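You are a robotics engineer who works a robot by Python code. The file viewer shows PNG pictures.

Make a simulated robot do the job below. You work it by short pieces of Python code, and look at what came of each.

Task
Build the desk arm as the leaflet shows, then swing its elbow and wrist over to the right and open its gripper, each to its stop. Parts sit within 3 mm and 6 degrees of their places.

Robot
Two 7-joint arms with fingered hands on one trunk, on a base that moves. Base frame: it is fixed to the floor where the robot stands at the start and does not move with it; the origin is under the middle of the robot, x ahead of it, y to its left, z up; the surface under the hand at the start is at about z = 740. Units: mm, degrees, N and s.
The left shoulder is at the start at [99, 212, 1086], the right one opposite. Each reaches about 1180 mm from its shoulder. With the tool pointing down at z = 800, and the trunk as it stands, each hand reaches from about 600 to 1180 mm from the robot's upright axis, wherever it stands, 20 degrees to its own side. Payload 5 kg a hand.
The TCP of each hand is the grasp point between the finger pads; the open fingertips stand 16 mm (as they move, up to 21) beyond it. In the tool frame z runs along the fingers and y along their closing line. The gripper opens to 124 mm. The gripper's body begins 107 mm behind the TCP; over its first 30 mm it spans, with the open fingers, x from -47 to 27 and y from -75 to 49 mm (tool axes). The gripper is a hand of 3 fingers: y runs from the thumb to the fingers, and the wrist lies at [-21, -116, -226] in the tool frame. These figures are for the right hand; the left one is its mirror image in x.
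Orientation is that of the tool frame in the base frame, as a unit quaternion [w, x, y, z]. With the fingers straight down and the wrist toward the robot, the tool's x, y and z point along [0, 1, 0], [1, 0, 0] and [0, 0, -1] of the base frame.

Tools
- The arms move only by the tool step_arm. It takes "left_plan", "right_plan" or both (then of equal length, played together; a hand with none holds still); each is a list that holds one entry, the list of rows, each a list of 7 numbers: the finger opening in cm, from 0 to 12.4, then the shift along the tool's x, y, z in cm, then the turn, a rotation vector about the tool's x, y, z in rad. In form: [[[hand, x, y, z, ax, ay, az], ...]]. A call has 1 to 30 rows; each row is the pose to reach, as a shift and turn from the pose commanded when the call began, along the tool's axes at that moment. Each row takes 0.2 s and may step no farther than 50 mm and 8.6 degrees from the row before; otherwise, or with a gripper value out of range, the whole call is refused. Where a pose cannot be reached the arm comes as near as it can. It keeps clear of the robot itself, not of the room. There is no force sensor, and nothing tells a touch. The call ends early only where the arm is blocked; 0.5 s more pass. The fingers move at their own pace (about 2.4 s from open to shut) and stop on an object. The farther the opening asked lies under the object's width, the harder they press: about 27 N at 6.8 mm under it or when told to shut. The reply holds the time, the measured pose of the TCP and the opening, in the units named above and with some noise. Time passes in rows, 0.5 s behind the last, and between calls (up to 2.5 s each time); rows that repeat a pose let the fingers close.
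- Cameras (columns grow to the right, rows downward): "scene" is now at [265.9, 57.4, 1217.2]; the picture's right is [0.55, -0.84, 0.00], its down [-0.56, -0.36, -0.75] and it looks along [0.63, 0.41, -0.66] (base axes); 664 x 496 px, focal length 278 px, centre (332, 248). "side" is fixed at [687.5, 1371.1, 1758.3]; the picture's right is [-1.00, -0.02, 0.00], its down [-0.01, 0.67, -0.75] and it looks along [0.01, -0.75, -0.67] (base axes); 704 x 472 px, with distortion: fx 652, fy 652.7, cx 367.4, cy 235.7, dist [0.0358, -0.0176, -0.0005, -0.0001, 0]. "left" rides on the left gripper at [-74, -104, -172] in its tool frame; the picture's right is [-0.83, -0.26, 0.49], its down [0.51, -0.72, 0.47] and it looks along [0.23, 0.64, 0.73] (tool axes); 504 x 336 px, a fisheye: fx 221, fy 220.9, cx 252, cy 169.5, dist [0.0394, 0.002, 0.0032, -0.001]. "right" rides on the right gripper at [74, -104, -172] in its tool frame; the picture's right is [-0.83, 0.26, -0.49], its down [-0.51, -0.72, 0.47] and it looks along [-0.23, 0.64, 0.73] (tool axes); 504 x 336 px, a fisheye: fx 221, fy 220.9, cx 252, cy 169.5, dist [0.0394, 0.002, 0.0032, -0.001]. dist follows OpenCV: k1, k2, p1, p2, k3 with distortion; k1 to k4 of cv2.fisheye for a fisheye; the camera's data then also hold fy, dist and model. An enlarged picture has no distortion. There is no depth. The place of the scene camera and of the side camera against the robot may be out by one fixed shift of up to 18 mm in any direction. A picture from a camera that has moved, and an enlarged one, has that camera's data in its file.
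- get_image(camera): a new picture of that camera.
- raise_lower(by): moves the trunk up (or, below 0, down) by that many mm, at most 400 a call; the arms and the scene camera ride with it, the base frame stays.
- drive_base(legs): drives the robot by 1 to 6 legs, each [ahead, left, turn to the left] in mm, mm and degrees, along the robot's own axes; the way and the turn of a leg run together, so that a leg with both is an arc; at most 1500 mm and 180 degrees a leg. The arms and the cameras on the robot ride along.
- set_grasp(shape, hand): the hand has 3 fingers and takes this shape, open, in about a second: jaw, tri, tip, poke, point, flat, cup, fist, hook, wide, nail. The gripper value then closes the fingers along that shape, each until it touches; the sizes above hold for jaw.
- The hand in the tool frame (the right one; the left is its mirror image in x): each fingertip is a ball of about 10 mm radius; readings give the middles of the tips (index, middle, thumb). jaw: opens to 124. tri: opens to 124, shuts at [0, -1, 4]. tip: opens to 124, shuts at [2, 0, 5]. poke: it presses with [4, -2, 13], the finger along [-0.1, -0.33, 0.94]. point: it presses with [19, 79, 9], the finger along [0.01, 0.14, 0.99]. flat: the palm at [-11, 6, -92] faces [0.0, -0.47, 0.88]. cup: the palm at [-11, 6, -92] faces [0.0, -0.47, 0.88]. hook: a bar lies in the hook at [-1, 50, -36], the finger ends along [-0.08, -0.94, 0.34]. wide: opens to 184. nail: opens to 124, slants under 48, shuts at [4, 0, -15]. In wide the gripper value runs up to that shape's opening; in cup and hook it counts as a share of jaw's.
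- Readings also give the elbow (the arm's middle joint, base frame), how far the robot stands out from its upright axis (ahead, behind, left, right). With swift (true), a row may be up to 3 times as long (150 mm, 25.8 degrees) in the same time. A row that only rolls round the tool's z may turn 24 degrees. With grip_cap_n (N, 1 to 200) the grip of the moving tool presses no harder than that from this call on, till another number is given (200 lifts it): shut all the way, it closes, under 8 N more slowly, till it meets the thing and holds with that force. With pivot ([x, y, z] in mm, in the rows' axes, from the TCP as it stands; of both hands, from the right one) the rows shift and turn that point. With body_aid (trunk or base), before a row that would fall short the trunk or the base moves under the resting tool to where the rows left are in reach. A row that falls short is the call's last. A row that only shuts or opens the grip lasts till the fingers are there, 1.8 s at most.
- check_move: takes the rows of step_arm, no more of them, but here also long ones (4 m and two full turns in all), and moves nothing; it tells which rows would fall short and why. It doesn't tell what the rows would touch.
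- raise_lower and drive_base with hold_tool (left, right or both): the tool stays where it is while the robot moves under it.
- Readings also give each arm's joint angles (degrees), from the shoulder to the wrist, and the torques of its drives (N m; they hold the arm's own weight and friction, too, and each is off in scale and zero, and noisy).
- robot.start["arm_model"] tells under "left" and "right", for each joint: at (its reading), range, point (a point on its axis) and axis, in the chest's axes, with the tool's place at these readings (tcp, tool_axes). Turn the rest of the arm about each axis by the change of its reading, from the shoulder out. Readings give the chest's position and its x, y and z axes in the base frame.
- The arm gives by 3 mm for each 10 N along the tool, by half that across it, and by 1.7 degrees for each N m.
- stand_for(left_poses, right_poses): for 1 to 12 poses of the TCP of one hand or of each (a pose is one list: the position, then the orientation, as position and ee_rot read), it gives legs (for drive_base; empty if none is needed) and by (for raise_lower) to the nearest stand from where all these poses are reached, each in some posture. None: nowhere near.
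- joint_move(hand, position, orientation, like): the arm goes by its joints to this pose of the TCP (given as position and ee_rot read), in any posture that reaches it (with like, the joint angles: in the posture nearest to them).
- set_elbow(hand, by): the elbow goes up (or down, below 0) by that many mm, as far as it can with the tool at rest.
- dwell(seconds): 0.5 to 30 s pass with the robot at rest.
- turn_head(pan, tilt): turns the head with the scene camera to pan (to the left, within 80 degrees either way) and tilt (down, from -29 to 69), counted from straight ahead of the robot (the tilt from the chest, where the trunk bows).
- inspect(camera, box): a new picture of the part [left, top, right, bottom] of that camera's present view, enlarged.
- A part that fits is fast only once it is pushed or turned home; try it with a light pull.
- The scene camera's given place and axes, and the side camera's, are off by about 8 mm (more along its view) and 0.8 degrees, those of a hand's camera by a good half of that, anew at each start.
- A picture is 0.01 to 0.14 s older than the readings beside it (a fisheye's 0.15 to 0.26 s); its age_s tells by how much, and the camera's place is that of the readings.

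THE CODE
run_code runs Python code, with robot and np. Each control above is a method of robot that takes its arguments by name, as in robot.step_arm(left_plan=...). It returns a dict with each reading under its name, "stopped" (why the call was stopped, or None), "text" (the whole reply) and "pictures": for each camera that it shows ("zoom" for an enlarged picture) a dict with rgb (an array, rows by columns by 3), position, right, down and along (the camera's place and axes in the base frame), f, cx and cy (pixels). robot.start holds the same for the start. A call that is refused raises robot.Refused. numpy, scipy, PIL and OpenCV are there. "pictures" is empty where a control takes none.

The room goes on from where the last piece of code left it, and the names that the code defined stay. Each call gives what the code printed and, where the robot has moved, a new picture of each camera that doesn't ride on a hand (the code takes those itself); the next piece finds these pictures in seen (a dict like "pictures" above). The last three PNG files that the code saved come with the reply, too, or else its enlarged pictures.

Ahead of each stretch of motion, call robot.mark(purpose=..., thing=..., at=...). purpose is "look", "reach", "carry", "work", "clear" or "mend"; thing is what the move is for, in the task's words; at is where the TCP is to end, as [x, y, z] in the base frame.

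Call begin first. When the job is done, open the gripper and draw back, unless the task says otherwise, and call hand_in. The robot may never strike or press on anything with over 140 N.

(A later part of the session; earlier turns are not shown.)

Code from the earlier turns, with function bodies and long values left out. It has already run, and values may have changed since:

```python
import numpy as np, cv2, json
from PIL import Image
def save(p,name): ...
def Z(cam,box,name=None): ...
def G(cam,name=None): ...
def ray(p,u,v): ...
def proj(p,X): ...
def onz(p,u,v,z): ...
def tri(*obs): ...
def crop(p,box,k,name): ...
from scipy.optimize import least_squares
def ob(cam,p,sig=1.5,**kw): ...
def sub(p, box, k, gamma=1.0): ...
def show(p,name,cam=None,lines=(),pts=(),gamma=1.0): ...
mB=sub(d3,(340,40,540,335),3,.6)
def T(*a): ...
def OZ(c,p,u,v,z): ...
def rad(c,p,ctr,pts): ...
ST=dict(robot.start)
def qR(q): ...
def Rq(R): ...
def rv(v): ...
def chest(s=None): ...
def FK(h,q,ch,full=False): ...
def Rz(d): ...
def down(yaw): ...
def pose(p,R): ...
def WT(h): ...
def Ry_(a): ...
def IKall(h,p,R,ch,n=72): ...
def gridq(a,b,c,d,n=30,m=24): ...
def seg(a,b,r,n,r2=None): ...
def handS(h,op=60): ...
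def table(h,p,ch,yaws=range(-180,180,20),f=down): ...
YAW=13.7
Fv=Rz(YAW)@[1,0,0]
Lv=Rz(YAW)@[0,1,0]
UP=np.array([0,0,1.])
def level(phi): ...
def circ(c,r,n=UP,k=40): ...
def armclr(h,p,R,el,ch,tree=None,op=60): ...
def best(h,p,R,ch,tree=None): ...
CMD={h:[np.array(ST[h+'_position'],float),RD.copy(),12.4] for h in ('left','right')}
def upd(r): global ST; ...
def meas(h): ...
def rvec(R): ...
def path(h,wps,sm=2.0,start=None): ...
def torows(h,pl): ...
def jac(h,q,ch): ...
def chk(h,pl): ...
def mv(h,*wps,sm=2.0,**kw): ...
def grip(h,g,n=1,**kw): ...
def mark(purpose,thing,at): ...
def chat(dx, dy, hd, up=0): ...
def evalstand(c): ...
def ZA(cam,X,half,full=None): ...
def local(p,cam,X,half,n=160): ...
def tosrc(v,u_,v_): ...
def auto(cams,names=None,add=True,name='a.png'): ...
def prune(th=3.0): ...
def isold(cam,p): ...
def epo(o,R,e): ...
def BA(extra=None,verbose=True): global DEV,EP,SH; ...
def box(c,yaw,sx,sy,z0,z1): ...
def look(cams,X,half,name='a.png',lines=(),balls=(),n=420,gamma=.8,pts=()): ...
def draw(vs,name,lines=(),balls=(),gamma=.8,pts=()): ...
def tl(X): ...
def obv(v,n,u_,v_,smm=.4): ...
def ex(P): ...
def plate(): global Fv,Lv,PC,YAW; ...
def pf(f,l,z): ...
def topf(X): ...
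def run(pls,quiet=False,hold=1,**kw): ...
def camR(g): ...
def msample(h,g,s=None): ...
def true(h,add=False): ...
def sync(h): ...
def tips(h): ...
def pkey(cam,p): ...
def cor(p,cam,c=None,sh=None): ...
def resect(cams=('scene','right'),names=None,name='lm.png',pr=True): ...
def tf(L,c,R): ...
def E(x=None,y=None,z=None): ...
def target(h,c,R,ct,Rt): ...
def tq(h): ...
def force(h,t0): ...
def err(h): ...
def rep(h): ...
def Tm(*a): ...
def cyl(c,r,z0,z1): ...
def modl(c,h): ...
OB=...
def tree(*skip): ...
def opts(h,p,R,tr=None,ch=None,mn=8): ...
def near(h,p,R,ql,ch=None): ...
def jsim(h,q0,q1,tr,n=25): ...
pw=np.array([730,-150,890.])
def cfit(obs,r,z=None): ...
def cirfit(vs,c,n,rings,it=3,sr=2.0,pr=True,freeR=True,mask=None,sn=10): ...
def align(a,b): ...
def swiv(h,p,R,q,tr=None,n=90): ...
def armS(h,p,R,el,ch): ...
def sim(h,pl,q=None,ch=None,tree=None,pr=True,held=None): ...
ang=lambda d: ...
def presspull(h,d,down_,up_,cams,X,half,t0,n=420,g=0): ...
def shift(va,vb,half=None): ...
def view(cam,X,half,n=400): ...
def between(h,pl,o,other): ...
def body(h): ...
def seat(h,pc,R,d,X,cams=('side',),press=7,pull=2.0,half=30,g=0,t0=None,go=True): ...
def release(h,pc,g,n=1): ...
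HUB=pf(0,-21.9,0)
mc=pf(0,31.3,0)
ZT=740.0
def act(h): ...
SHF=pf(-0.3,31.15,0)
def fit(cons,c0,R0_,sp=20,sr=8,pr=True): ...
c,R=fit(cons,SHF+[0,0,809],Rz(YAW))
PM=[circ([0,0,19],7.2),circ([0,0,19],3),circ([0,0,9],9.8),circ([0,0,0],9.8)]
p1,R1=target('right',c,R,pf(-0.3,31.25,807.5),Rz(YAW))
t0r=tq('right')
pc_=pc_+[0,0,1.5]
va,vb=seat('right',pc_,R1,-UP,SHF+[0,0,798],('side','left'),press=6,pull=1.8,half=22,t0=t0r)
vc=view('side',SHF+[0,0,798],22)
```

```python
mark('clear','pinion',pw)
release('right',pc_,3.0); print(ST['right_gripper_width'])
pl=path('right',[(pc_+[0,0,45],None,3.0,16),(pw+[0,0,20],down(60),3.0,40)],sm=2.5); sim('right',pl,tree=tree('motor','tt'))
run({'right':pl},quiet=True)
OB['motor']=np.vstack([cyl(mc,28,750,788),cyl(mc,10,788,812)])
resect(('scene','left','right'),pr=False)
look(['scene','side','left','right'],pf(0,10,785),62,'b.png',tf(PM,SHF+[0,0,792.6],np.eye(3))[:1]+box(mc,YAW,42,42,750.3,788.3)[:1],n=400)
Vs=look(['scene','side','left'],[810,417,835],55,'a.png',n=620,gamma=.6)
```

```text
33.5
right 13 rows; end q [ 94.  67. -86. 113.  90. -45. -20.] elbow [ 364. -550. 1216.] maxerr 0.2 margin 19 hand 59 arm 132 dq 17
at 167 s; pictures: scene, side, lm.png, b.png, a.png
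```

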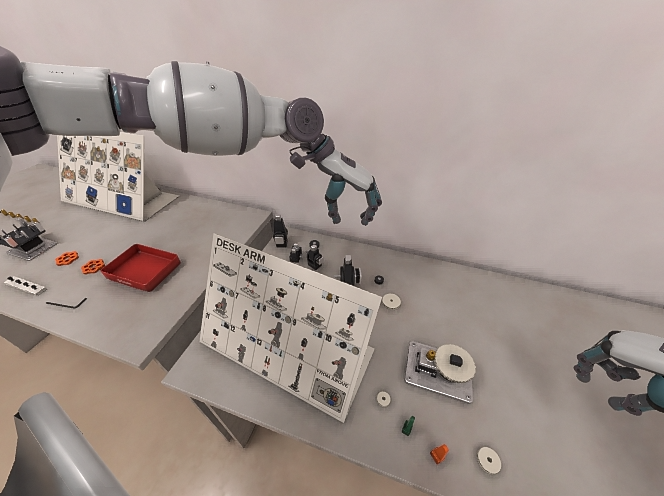

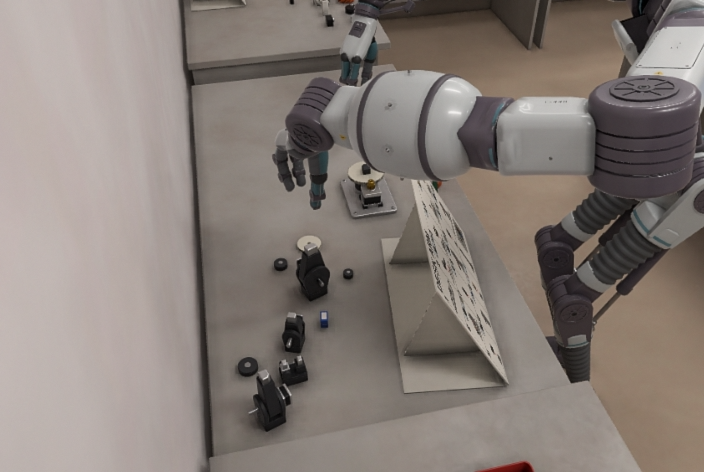

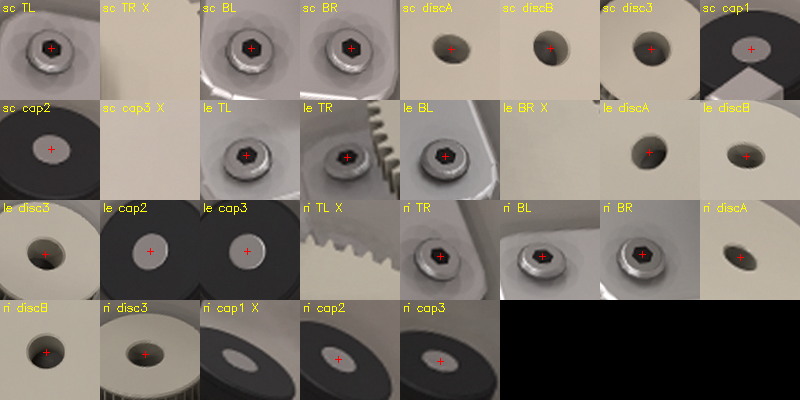

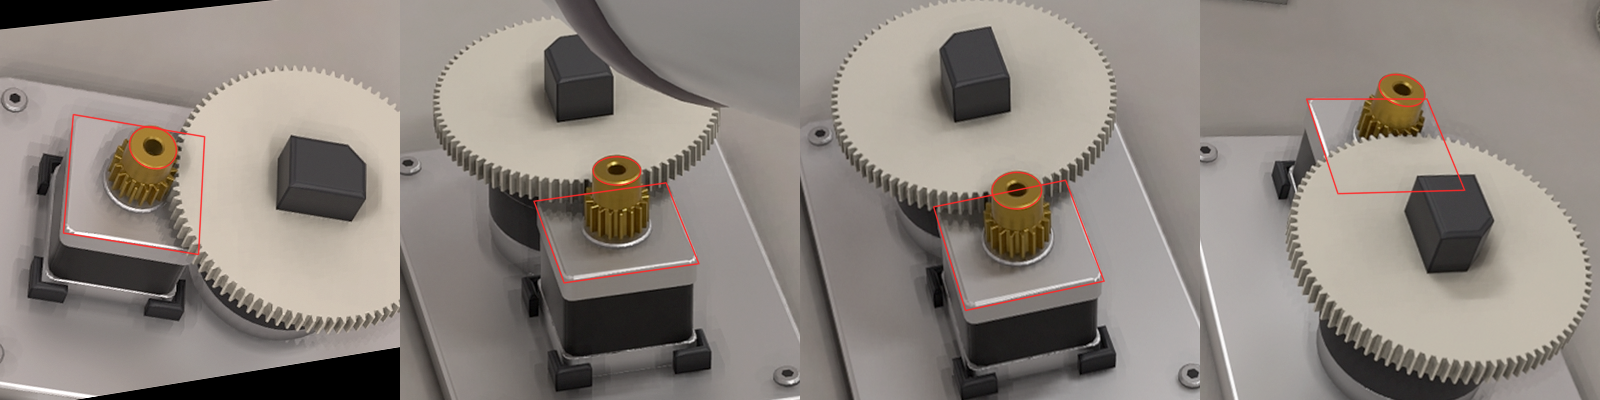

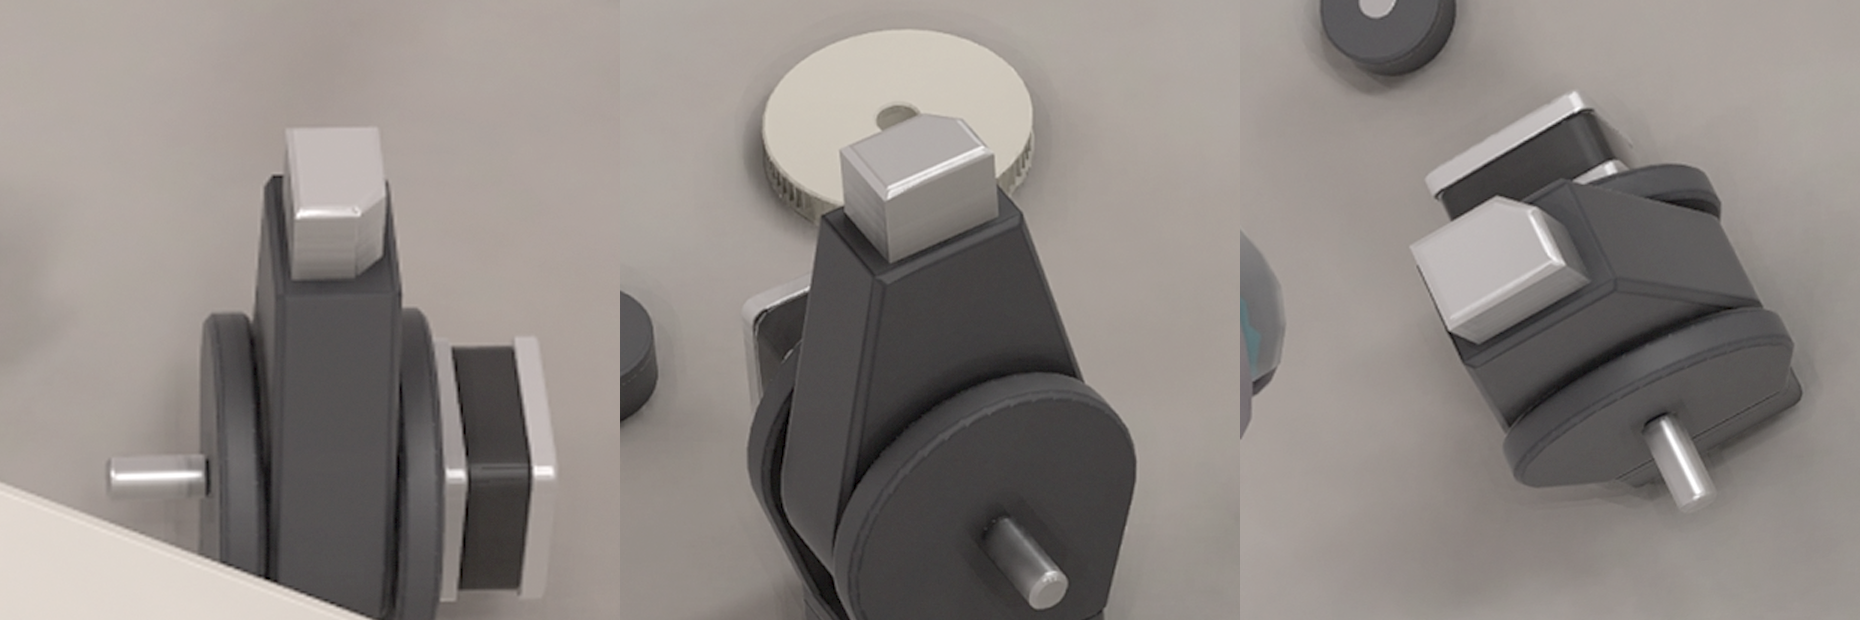

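```python
def multi(V,**kw):
    o={}
    for k,d in kw.items():
        X,e=tri(*[(V[c_],*uv) for c_,uv in d.items()]); o[k]=X; print(k,X,e)
    return o
K=multi(Vs,FL=dict(scene=(286,128),side=(267,198),left=(209,328)),BL=dict(scene=(378,127),side=(220,152),left=(170,245)),FR=dict(scene=(293,218),side=(374,153),left=(324,263)),
 tip=dict(scene=(108,477),side=(428,590),left=(455,505)),root=dict(scene=(207,476),side=(378,533),left=(420,425)),
 lFL=dict(scene=(268,176),side=(256,281),left=(229,365)),lFR=dict(scene=(277,295),side=(399,210),left=(374,285)),lBR=dict(scene=(399,293),left=(334,180)))
cS=(K['BL']+K['FR'])/2; print(cS,[ang(K['FL']-K['FR'])-90,ang(K['lFL']-K['lFR'])-90,ang(cS-K['tip']),ang(K['root']-K['tip']),ang(K['BL']-K['FL'])])
yS=ang(cS-K['tip']); cS0=np.r_[cS[:2],ZT]
for k in K: print(k,Rz(-yS)@(K[k]-cS0))
print([Rz(-yS)@(OZ('side',mB,*a,ZT)-cS0) for a in [(137,735),(260,850),(497,737)]])
```

```text
FL [814.79 426.35 870.75] [0.2, 0.1, 0.1]
BL [824.24 413.39 869.77] [0.4, 0.3, 0.2]
FR [796.99 414.12 870.36] [0.2, 0.1, 0.2]
tip [788.99 445.8  793.77] [0.2, 0.2, 0.3]
root [798.83 431.08 793.11] [0.5, 0.2, 0.7]
lFL [816.89 430.55 854.92] [0.4, 0.4, 0.6]
lFR [792.76 414.15 856.01] [0.6, 0.9, 0.4]
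lBR [802.82 396.89 855.98] [0.8, 0.8]
[810.61 413.76 870.07] [np.float64(-55.51233301775004), np.float64(-55.8107051975663), np.float64(-55.99041746462875), np.float64(-56.23690698445334), np.float64(-53.89220480100821)]
FL [ -8.1   10.51 130.75]
BL [  7.92  11.09 129.77]
FR [ -7.92 -11.09 130.36]
tip [-38.66  -0.    53.77]
root [-20.96  -0.08  53.11]
lFL [-10.41  14.6  114.92]
lFR [-10.31 -14.58 116.01]
lBR [  9.62 -15.89 115.98]
[array([11.63, 25.52,  0.  ]), array([-19.96,  21.37,   0.  ]), array([-19.28, -21.16,   0.  ])]
at 167 s; pictures: none, as the robot has not moved
```

```python
def modM(tx,ty,zt,lx,ly,zl,zp,xr,xt,bx,by,rc,ch=5):
    a,b=tx/2,ty/2
    return [np.array([[-a,b,zt],[a,b,zt],[a,-b+ch,zt],[a-ch,-b,zt],[-a,-b,zt],[-a,b,zt]]),box([0,0],0,lx,ly,zl,zl)[0],circ([xt,0,zp],4,[1,0,0]),circ([xr,0,zp],4,[1,0,0]),circ([xr,0,zp],rc,[1,0,0]),box([0,0],0,bx,by,0,0)[0]]
SM=modM(16,22,130.4,21.5,30,115.6,53.5,-21,-38.7,42,43,30)
yS=-55.9; Rg=down(yS)
pa_,_=act('left'); e=(pa_-CMD['left'][0]+Rz(YAW)@err('left'))/2; print(e)
pg=cS0+[0,0,105.5]+Rg@[-3.6,1.2,0]-e
pl=path('left',[(pg+[0,0,50],Rg,4.4,30),(pg,Rg,4.4,12)],sm=2); sim('left',pl,tree=tree('sh'))
mark('reach','shoulder module',pg); run({'left':pl})
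T3=tips('left'); print([Rz(-yS)@(t-cS0) for t in T3])
V=look(['scene','side','left'],cS0+[0,0,100],60,'a.png',tf(SM,cS0,Rz(yS)),T3,n=500,gamma=.65)
```

```text
[ 0.57 -1.   -1.29]
left 10 rows; end q [ 114.   62. -118.   95.  115.  -31.  -41.] elbow [ 413.  707. 1274.] maxerr 0.2 margin 29 hand 58 arm 68 dq 3
left t 169.7 cmd [807.73 411.74 846.79] err(f,l,z) [-0.74  0.45 -0.2 ] rot [-0.1 -0.   0.1] w 44.1 
  q [ 113.   62. -117.   95.  113.  -31.  -40.] el [ 410.  707. 1273.] tips [[-8.6, 32.6, 5.1], [14.9, 31.9, 5.4], [0.0, -32.3, 4.3]]
[array([ 32.2 , -13.72, 100.41]), array([ 31.47,   9.78, 100.11]), array([-32.71,  -5.21, 101.14])]
at 170 s; pictures: scene, side, a.png
```

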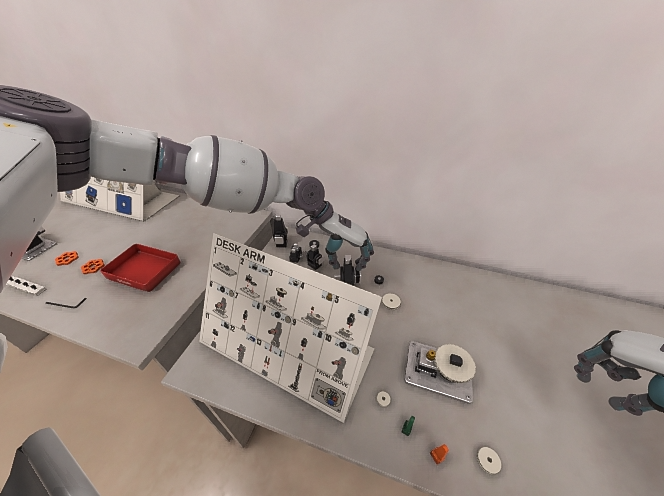

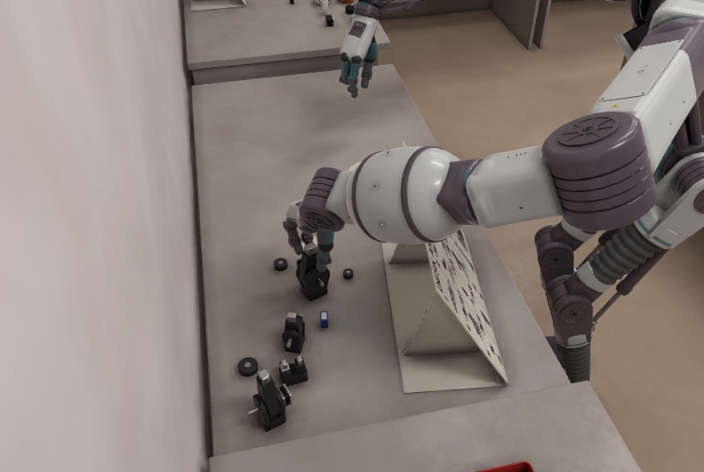

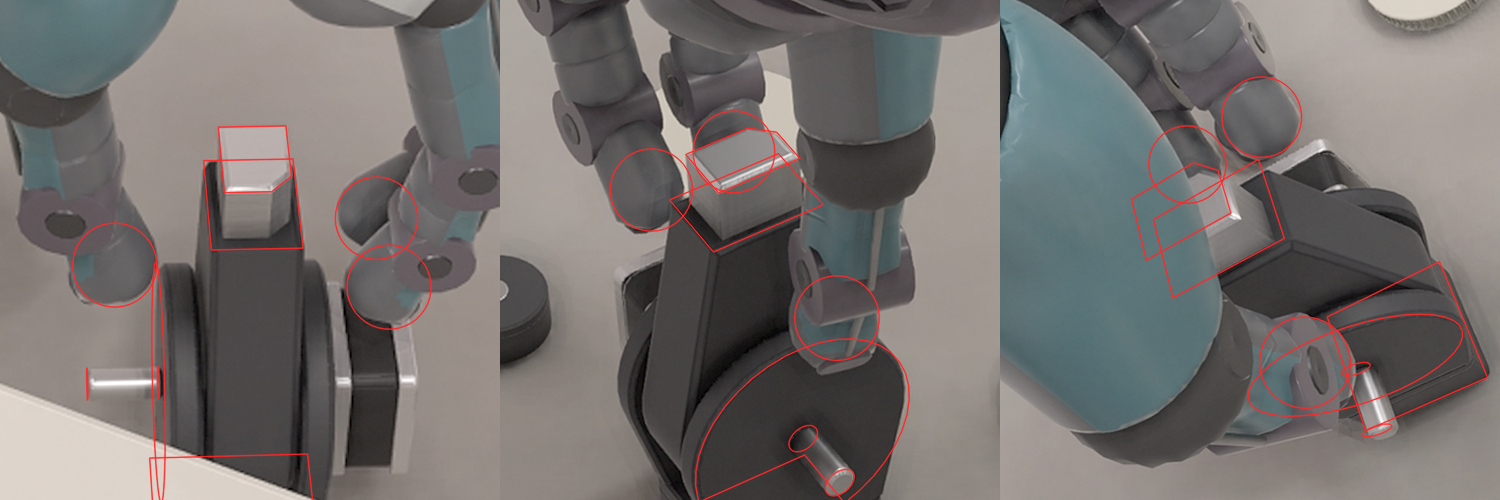

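```python
pg=pg+Rz(yS)@[-0.4,1.2,0]
run({'left':[(pg,Rg,4.4)]+[(pg,Rg,0)]*6},hold=0,grip_cap_n=200)
V=look(['scene','side','left'],cS0+[0,0,90],60,'b.png',tf(SM,cS0,Rz(yS)),n=450,gamma=.65)
assert 10<ST['left_gripper_width']<24
ph,Rh=target('left',cS0,Rz(yS),HUB+[0,0,823],Rz(YAW))
wp=[(pg+[0,0,80],None,0,18),([800,260,1010],down(-25),0,32),(ph+[12,0,40],Rh,0,30),(ph,Rh,0,10)]
pl=path('left',wp,sm=3); o=sim('left',pl,tree=tree('sh','tt','motor')); assert min(a[5] for a in o)>25
mark('carry','shoulder module',ph); run({'left':pl})
resect(('scene','left','right'),pr=False)
V=look(['scene','side','left','right'],HUB+[0,0,875],85,'a.png',tf(SM,HUB+[0,0,823],Rz(YAW)),n=480,gamma=.65)
```

```text
left t 172.4 cmd [808.5  412.75 846.79] err(f,l,z) [ 0.09 -0.98 -0.77] rot [-0.  -0.   0.2] w 17.1 
  q [ 113.   62. -116.   95.  113.  -31.  -41.] el [ 412.  710. 1270.] tips [[-8.1, 18.0, 4.8], [15.3, 17.2, 3.7], [0.0, -18.1, 3.2]]
left 25 rows; end q [ 119.   25. -114.  122.   49.  -85.  119.] elbow [ 606.  470. 1317.] maxerr 0.3 margin 21 hand 60 arm 69 dq 17
left t 177.8 cmd [708.12  65.49 929.79] err(f,l,z) [ 1.16  0.23 -1.46] rot [-0.1  0.2 -0.3] w 16.9 
  q [ 118.   25. -112.  122.   48.  -86.  118.] el [ 605.  475. 1307.] tips [[-6.6, 18.1, 4.4], [15.3, 17.2, 3.7], [0.0, -18.1, 3.2]]
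at 178 s; pictures: scene, side, b.png, lm.png, a.png
```

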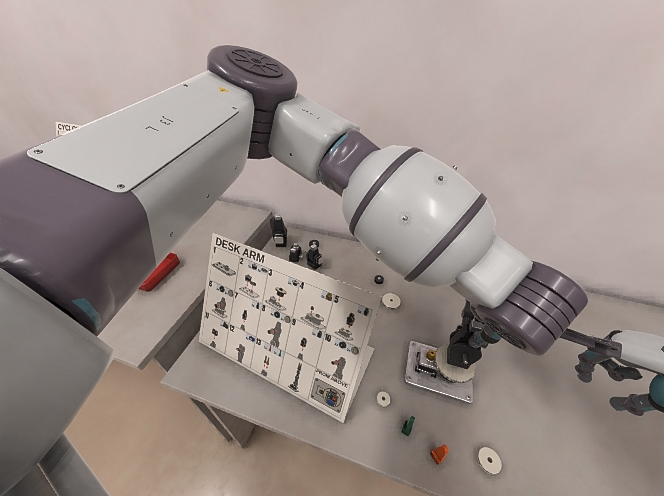

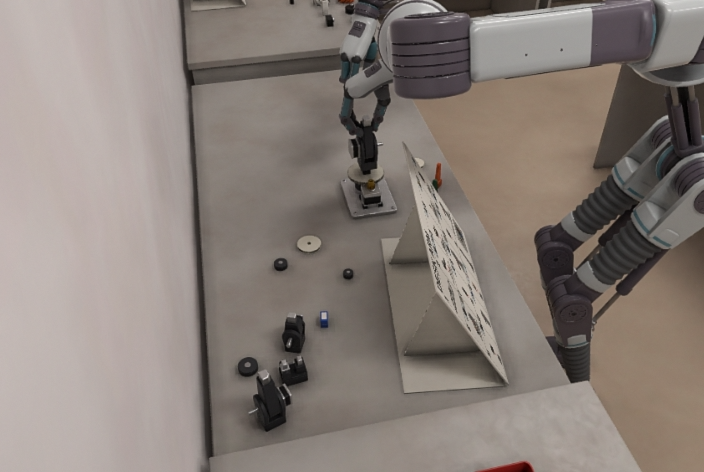

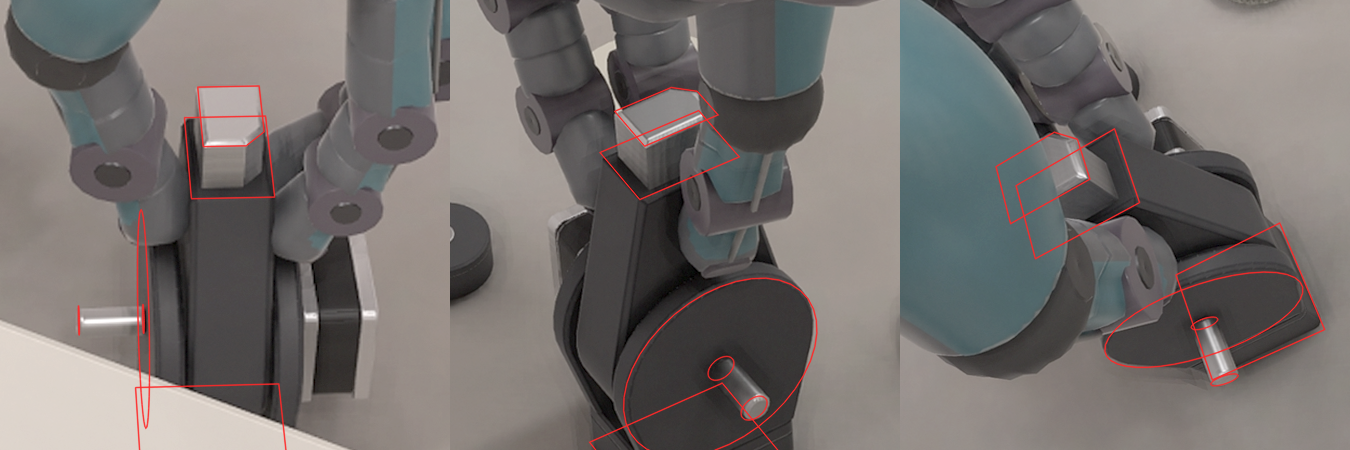

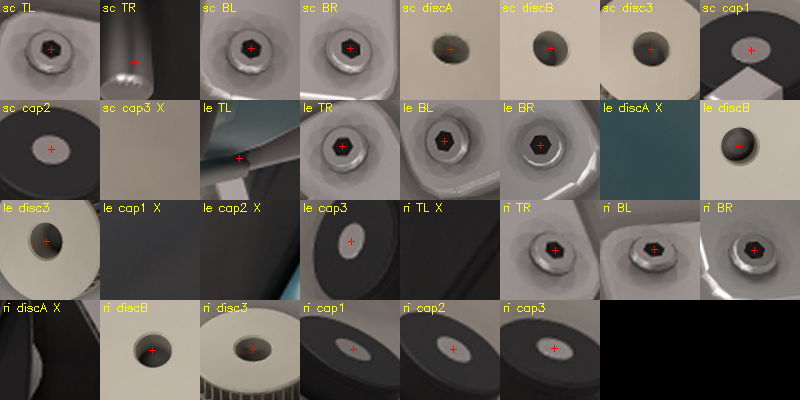

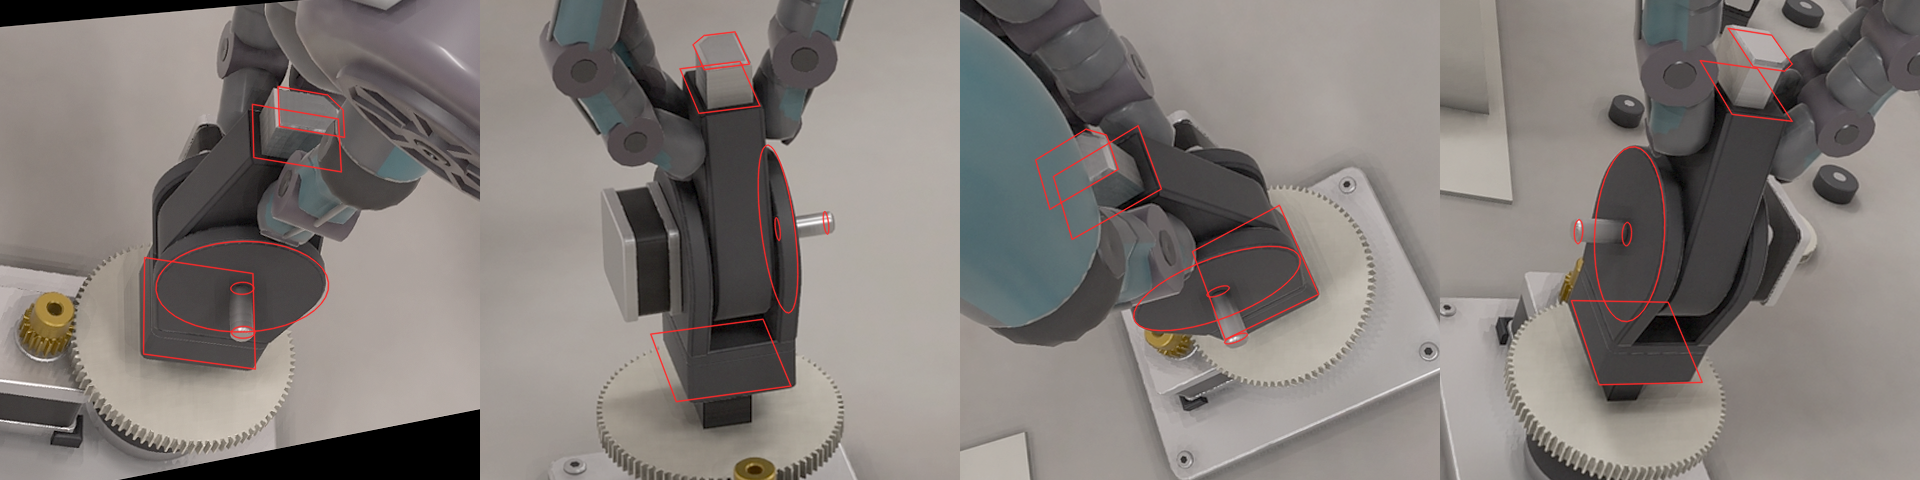

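```python
def rrect(sx,sy,r,z,cx=0,cy=0,k=3):
    o=[]
    for qx,qy,a0 in [(1,1,0),(-1,1,90),(-1,-1,180),(1,-1,270)]:
        for a in np.radians(np.linspace(a0,a0+90,k)): o.append([cx+qx*(sx/2-r)+r*np.cos(a),cy+qy*(sy/2-r)+r*np.sin(a),z])
    return np.array(o)
def ringx(x,zc,r,a0=0,a1=360,k=25): a=np.radians(np.linspace(a0,a1,k)); return np.c_[np.full(k,x),r*np.cos(a),zc+r*np.sin(a)]
def modShape(d):
    base=np.vstack([rrect(d['bx'],d['by'],2.5,0.4),rrect(d['bx'],d['by'],2.5,d['bh'])])
    link=np.vstack([rrect(d['lx'],d['ly'],1.2,d['zl']-.6),rrect(d['lx'],d['lw'],1.2,d['zp']+8)])
    o=[base,link]
    for s in (-1,1):
        o.append(np.vstack([np.vstack([ringx(s*x,d['zp'],d['rc'],-20,200),[[s*x,d['by']/2,d['bh']],[s*x,-d['by']/2,d['bh']]]]) for x in (d['bx']/2-.6,d['lx']/2+1.5)]))
    return o
def dark(v): return cv2.GaussianBlur(v['rgb'].astype(np.float32).mean(2),(0,0),1.1)
def sfit(vs,shape,d0,c,R,free=(),chan=dark,it=5,sr=3.5,inside=70,thr=4,pr=True,sp=6,srot=4,sd=1.0,name='a.png',extra=()):
    d=dict(d0); gs=[chan(v) for v in vs]; c0=np.array(c,float); R0_=R.copy(); x=np.zeros(6+len(free))
    def un(x):
        dd=dict(d0)
        for k,a in zip(free,x[6:]): dd[k]=d0[k]+a
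        Rr=rv(np.radians(x[3:6]))@R0_; return [m@Rr.T+c0+x[:3] for m in shape(dd)],dd,Rr
    for k in range(it):
        parts,_,_=un(x); S_=[]
        for vi,(v,g) in enumerate(zip(vs,gs)):
            s=v['f']/np.linalg.norm(c0-v['position']); rr=max(sr*.6**k,.9)*s; off=np.linspace(-rr,rr,31); U=[proj(v,m) for m in parts]
            Hs=[cv2.convexHull(u.astype(np.float32),returnPoints=False)[:,0] for u in U]
            for pi,(u,hl) in enumerate(zip(U,Hs)):
                cen=u.mean(0)
                for i,j in zip(hl,np.roll(hl,-1)):
                    L=np.linalg.norm(u[j]-u[i]); m=int(L/s/2.2+np.random.RandomState(i).rand())
                    if m<1: continue
                    tg=(u[j]-u[i])/L; nn=np.array([tg[1],-tg[0]]); nn*=np.sign(nn@(u[i]-cen))
                    for t in (np.arange(m)+.5)/m:
                        q=u[i]+(u[j]-u[i])*t
                        if any(pj!=pi and cv2.pointPolygonTest(U[pj][Hs[pj]].astype(np.float32),(float(q[0]),float(q[1])),True)>-1.0*s for pj in range(len(U))): continue
                        uv=q+off[:,None]*nn-.5
                        if uv.min()<2 or uv.max()>g.shape[0]-3: continue
                        pf_=cv2.remap(g,uv[:,0].astype(np.float32)[None],uv[:,1].astype(np.float32)[None],cv2.INTER_LINEAR)[0]; dg=np.gradient(pf_)/(off[1]-off[0]); a=dg.argmax()
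                        w=uv[a]-nn*3
                        if 1<a<29 and dg[a]>thr and g[int(np.clip(w[1],0,g.shape[0]-1)),int(np.clip(w[0],0,g.shape[1]-1))]<inside: S_.append((pi,i,j,*ray(v,*(uv[a]+.5)),vi,uv[a]))
        O=np.array([a[3] for a in S_]);D=np.array([a[4] for a in S_]); n0=np.r_[0,np.cumsum([len(m) for m in parts])]
        I=np.array([n0[a[0]]+a[1] for a in S_]);J=np.array([n0[a[0]]+a[2] for a in S_])
        def res(x):
            ps,dd,Rr=un(x); A=np.vstack(ps); n=np.cross(A[J]-A[I],D); n/=np.linalg.norm(n,axis=1)[:,None]; ex_=[]
            for v,m,u_,v_ in extra:
                o,dr=ray(v,u_,v_); e=Rr@np.array(m,float)+c0+x[:3]-o; ex_+=list((e-(e@dr)*dr)/.15)
            return np.r_[((A[I]-O)*n).sum(1)/.3,x[:3]/sp,x[3:6]/srot,x[6:]/sd,ex_]
        so=least_squares(res,x,loss='cauchy',f_scale=1); x=so.x
    parts,dd,Rr=un(x); cc=c0+x[:3]; e=np.abs(so.fun[:len(S_)])
    if pr: print('sfit',cc,'plate',topf(cc),'rot(f,l,z)',Rz(-YAW)@np.degrees(rvec(Rr@Rz(-YAW))) if abs(ang(Rr[:,0])-YAW)<20 else ('yaw',ang(Rr[:,0]),Rr[:,2]),'inl',(e<1.5).sum(),'/',len(e),{k:round(float(dd[k]),1) for k in free},'sd',np.sqrt(np.diag(np.linalg.inv(so.jac.T@so.jac)))[:6])
    ims=[]
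    for vi,v in enumerate(vs):
        im=(255*(v['rgb']/255.)**.65).astype(np.uint8)
        for m in parts: cv2.polylines(im,[np.round((cv2.convexHull(proj(v,m).astype(np.float32))[:,0]-.5)*16).astype(np.int32)],True,(255,40,40),1,cv2.LINE_AA,4)
        for a,ee in zip(S_,e):
            if a[5]==vi: cv2.circle(im,tuple(int(round(b)) for b in a[6]),1,(0,255,0) if ee<1.5 else (0,120,255),-1)
        ims.append(im)
    Image.fromarray(np.hstack(ims)).save(name)
    return cc,Rr,dd
DS=dict(bx=41,by=44,bh=20,lx=21.5,ly=30,lw=53,zl=115.6,zp=53.5,rc=31)
V=look(['scene','side','left','right'],HUB+[0,0,875],72,'a.png',n=520)
c,R,DS2=sfit(list(V.values()),modShape,DS,HUB+[0,0,823]-Fv*2,Rz(YAW),free=['bx','by','lx','ly','lw','rc','zp'])
```

```text
sfit [704.96  67.7  822.6 ] plate [ -2.88 -21.31 822.6 ] rot(f,l,z) [-0.3   0.91  1.05] inl 280 / 310 {'bx': 39.8, 'by': 44.9, 'lx': 21.7, 'ly': 31.7, 'lw': 52.8, 'rc': 30.0, 'zp': 53.6} sd [0.06 0.06 0.13 0.11 0.09 0.18]
at 178 s; pictures: none, as the robot has not moved
```

View /workdir/runs/start0/a.png

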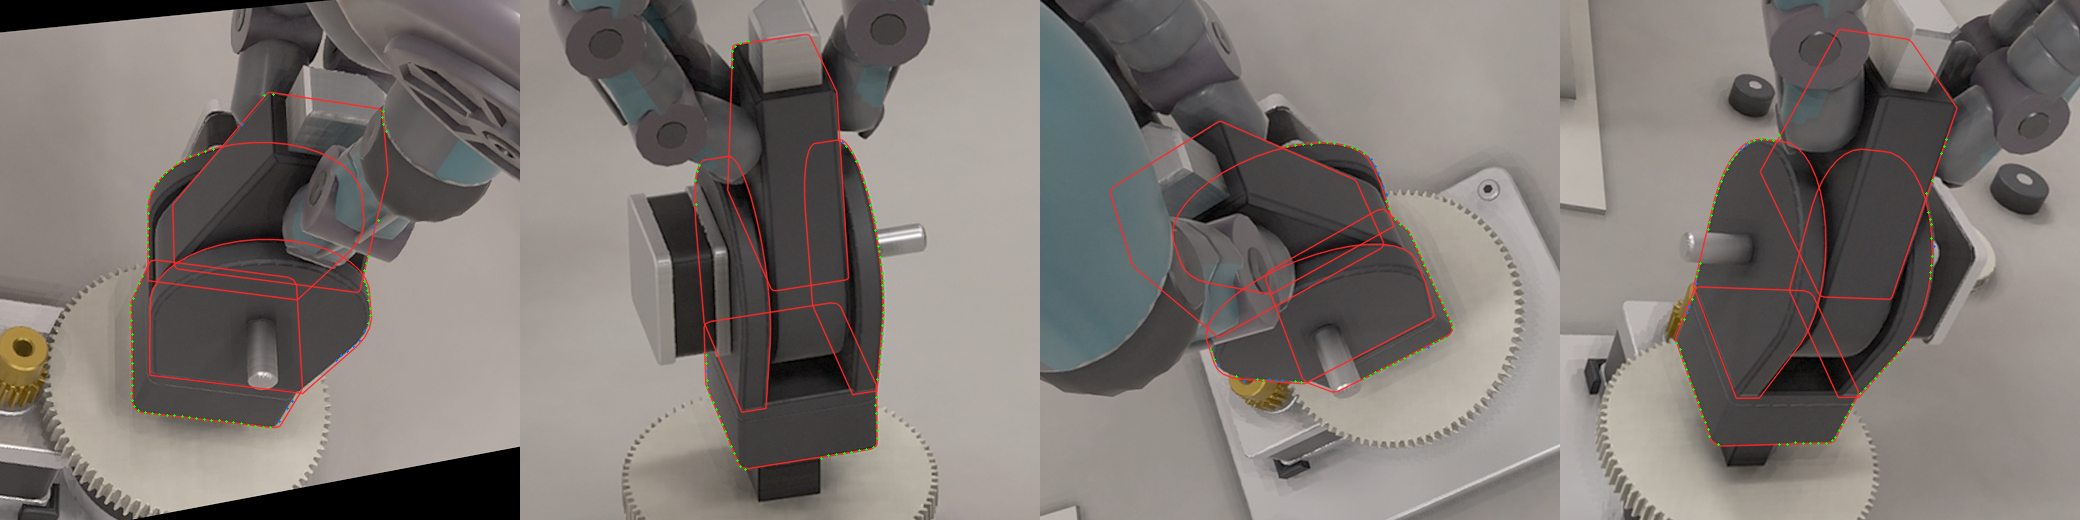

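```python
DS=DS2; TW=pf(-0.1,-21.85,0); ZG=801.6
p1,R1=target('left',c,R,TW+[0,0,820.3],Rz(YAW)); pc_=p1-[0,0,820.3-ZG]; t0=tq('left'); e0=err('left')
mark('carry','shoulder module',pc_)
mv('left',(p1,R1,0,1.6,2),(p1-[0,0,7],R1,0,2.2),(pc_+[0,0,.5],R1,0,3.5),sm=1.5); print(e0,force('left',t0))
resect(('scene','left','right'),['TL','TR','BL','BR','disc3','discB'],pr=False)
V=look(['scene','side','left','right'],HUB+[0,0,855],72,'a.png',n=480)
c,R,_=sfit(list(V.values()),modShape,DS,TW+[0,0,ZG+1],Rz(YAW))
```

```text
left t 180.1 cmd [709.37  64.64 909.3 ] err(f,l,z) [-0.   -1.21  1.23] rot [-0.   0.  -0.1] w 16.9 
  q [ 116.   24. -114.  121.   46.  -86.  118.] el [ 608.  467. 1294.] tips [[-6.6, 18.1, 4.4], [15.3, 17.2, 3.7], [0.0, -18.1, 3.2]]
[ 1.16  0.23 -1.46] [-1.54  0.59 -0.12]
sfit [708.31  66.88 803.61] plate [  0.17 -22.91 803.61] rot(f,l,z) [-0.06 -0.29  0.12] inl 257 / 288 {} sd [0.06 0.08 0.08 0.12 0.07 0.13]
at 180 s; pictures: scene, side, lm.png, a.png
```

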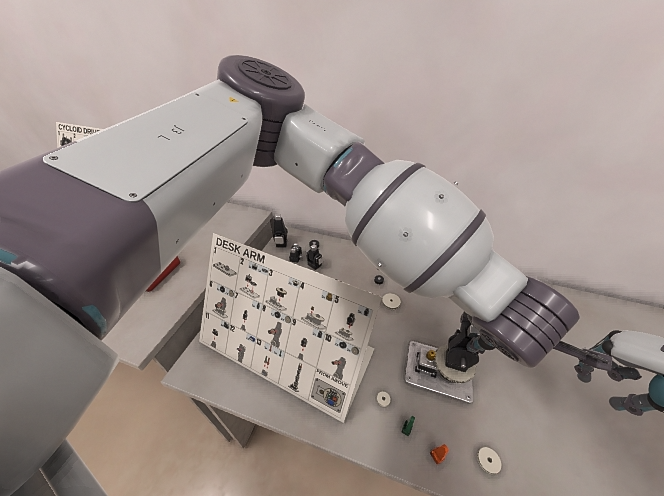

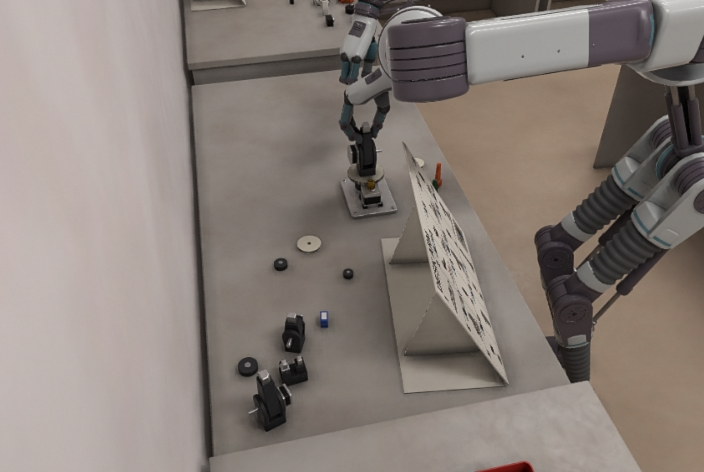

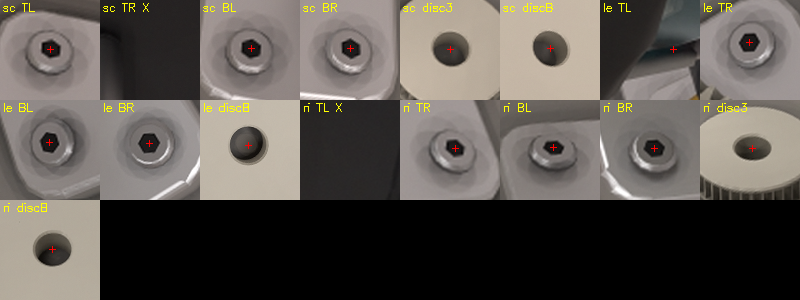

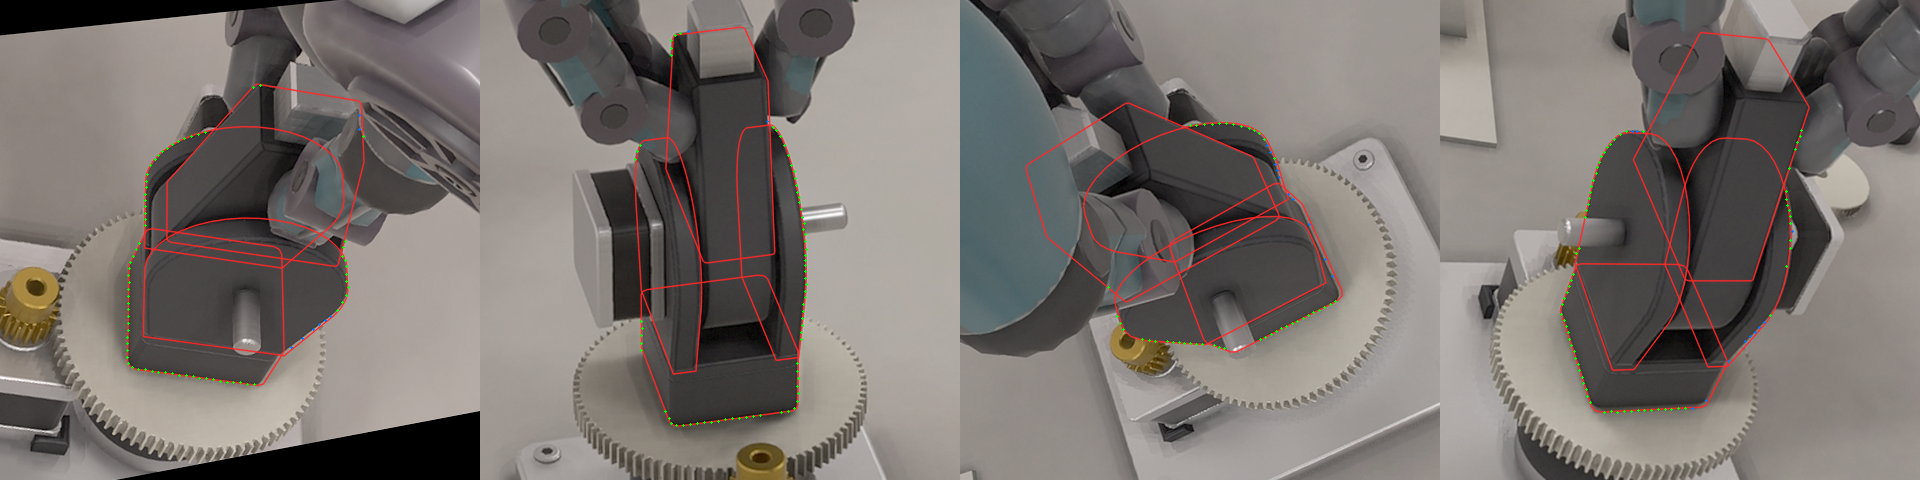

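```python
pc_=CMD['left'][0]-[0,0,2.0]+Lv*.7
mark('work','shoulder module',pc_-[0,0,7])
va,vb=seat('left',pc_,R1,-UP,TW+[0,0,850],('side','scene'),press=7,pull=3.0,half=50,t0=t0)
c,R,_=sfit(vb+[view('right',TW+[0,0,850],70)],modShape,DS,TW+[0,0,ZG],Rz(YAW),name='b.png')
```

```text
press err [ 1.   -1.07  8.4 ] F [ -1.71   1.31 -17.06] w 17.2
pull err [ 0.31 -0.87 -1.71] F [-2.05  0.88 -0.65] w 17.0
moved [(array([0., 0.]), 1.0), (array([0.25, 0.  ]), 0.97)]
sfit [708.08  67.27 802.87] plate [  0.05 -22.48 802.87] rot(f,l,z) [-0.29 -0.24 -0.05] inl 184 / 216 {} sd [0.08 0.09 0.12 0.13 0.09 0.15]
at 183 s; pictures: scene, side, a.png, b.png
```

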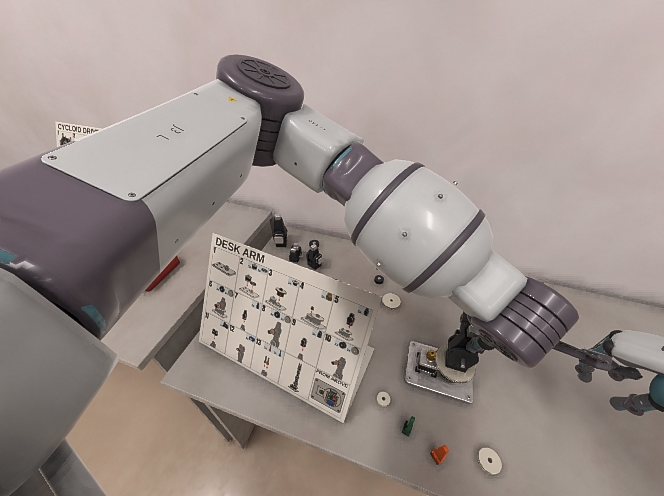

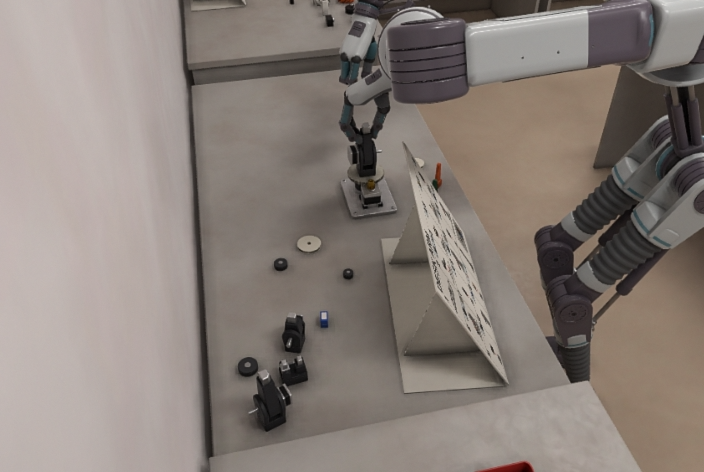

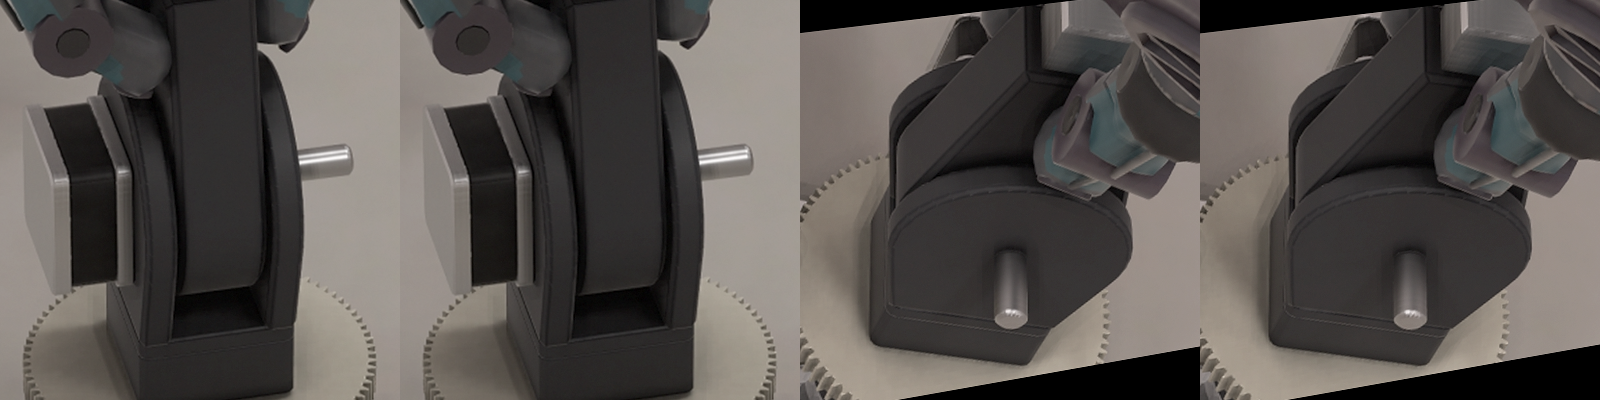

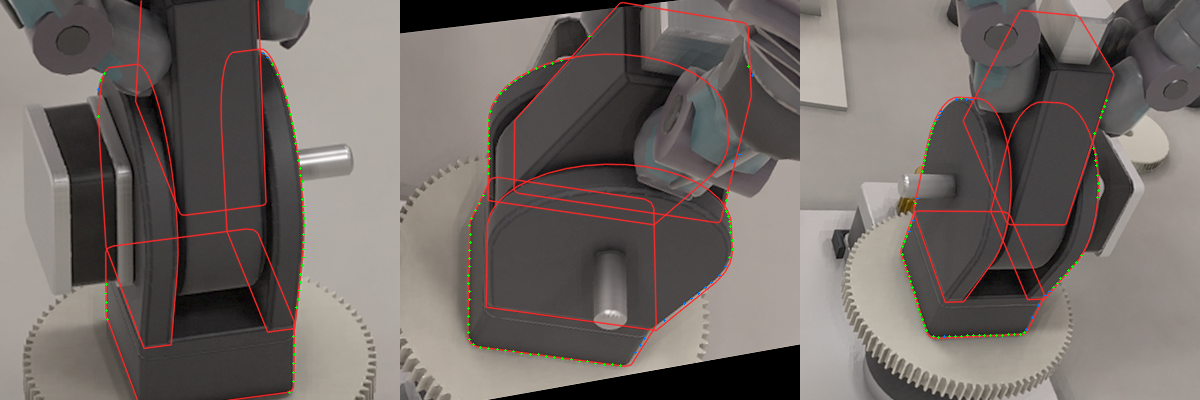

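```python
mv('left',(pc_+[0,0,5.0],None,0,2),sm=1,quiet=True); print(err('left'),force('left',t0))
vc=view('side',TW+[0,0,850],50); print(shift(va[0],vc,50)); draw([va[0],vc],'a.png')
```

```text
[ 0.34 -0.81 -3.27] [-1.33  1.05  7.48]
(array([0., 0.]), 0.99)
at 183 s; pictures: scene, side, a.png
```

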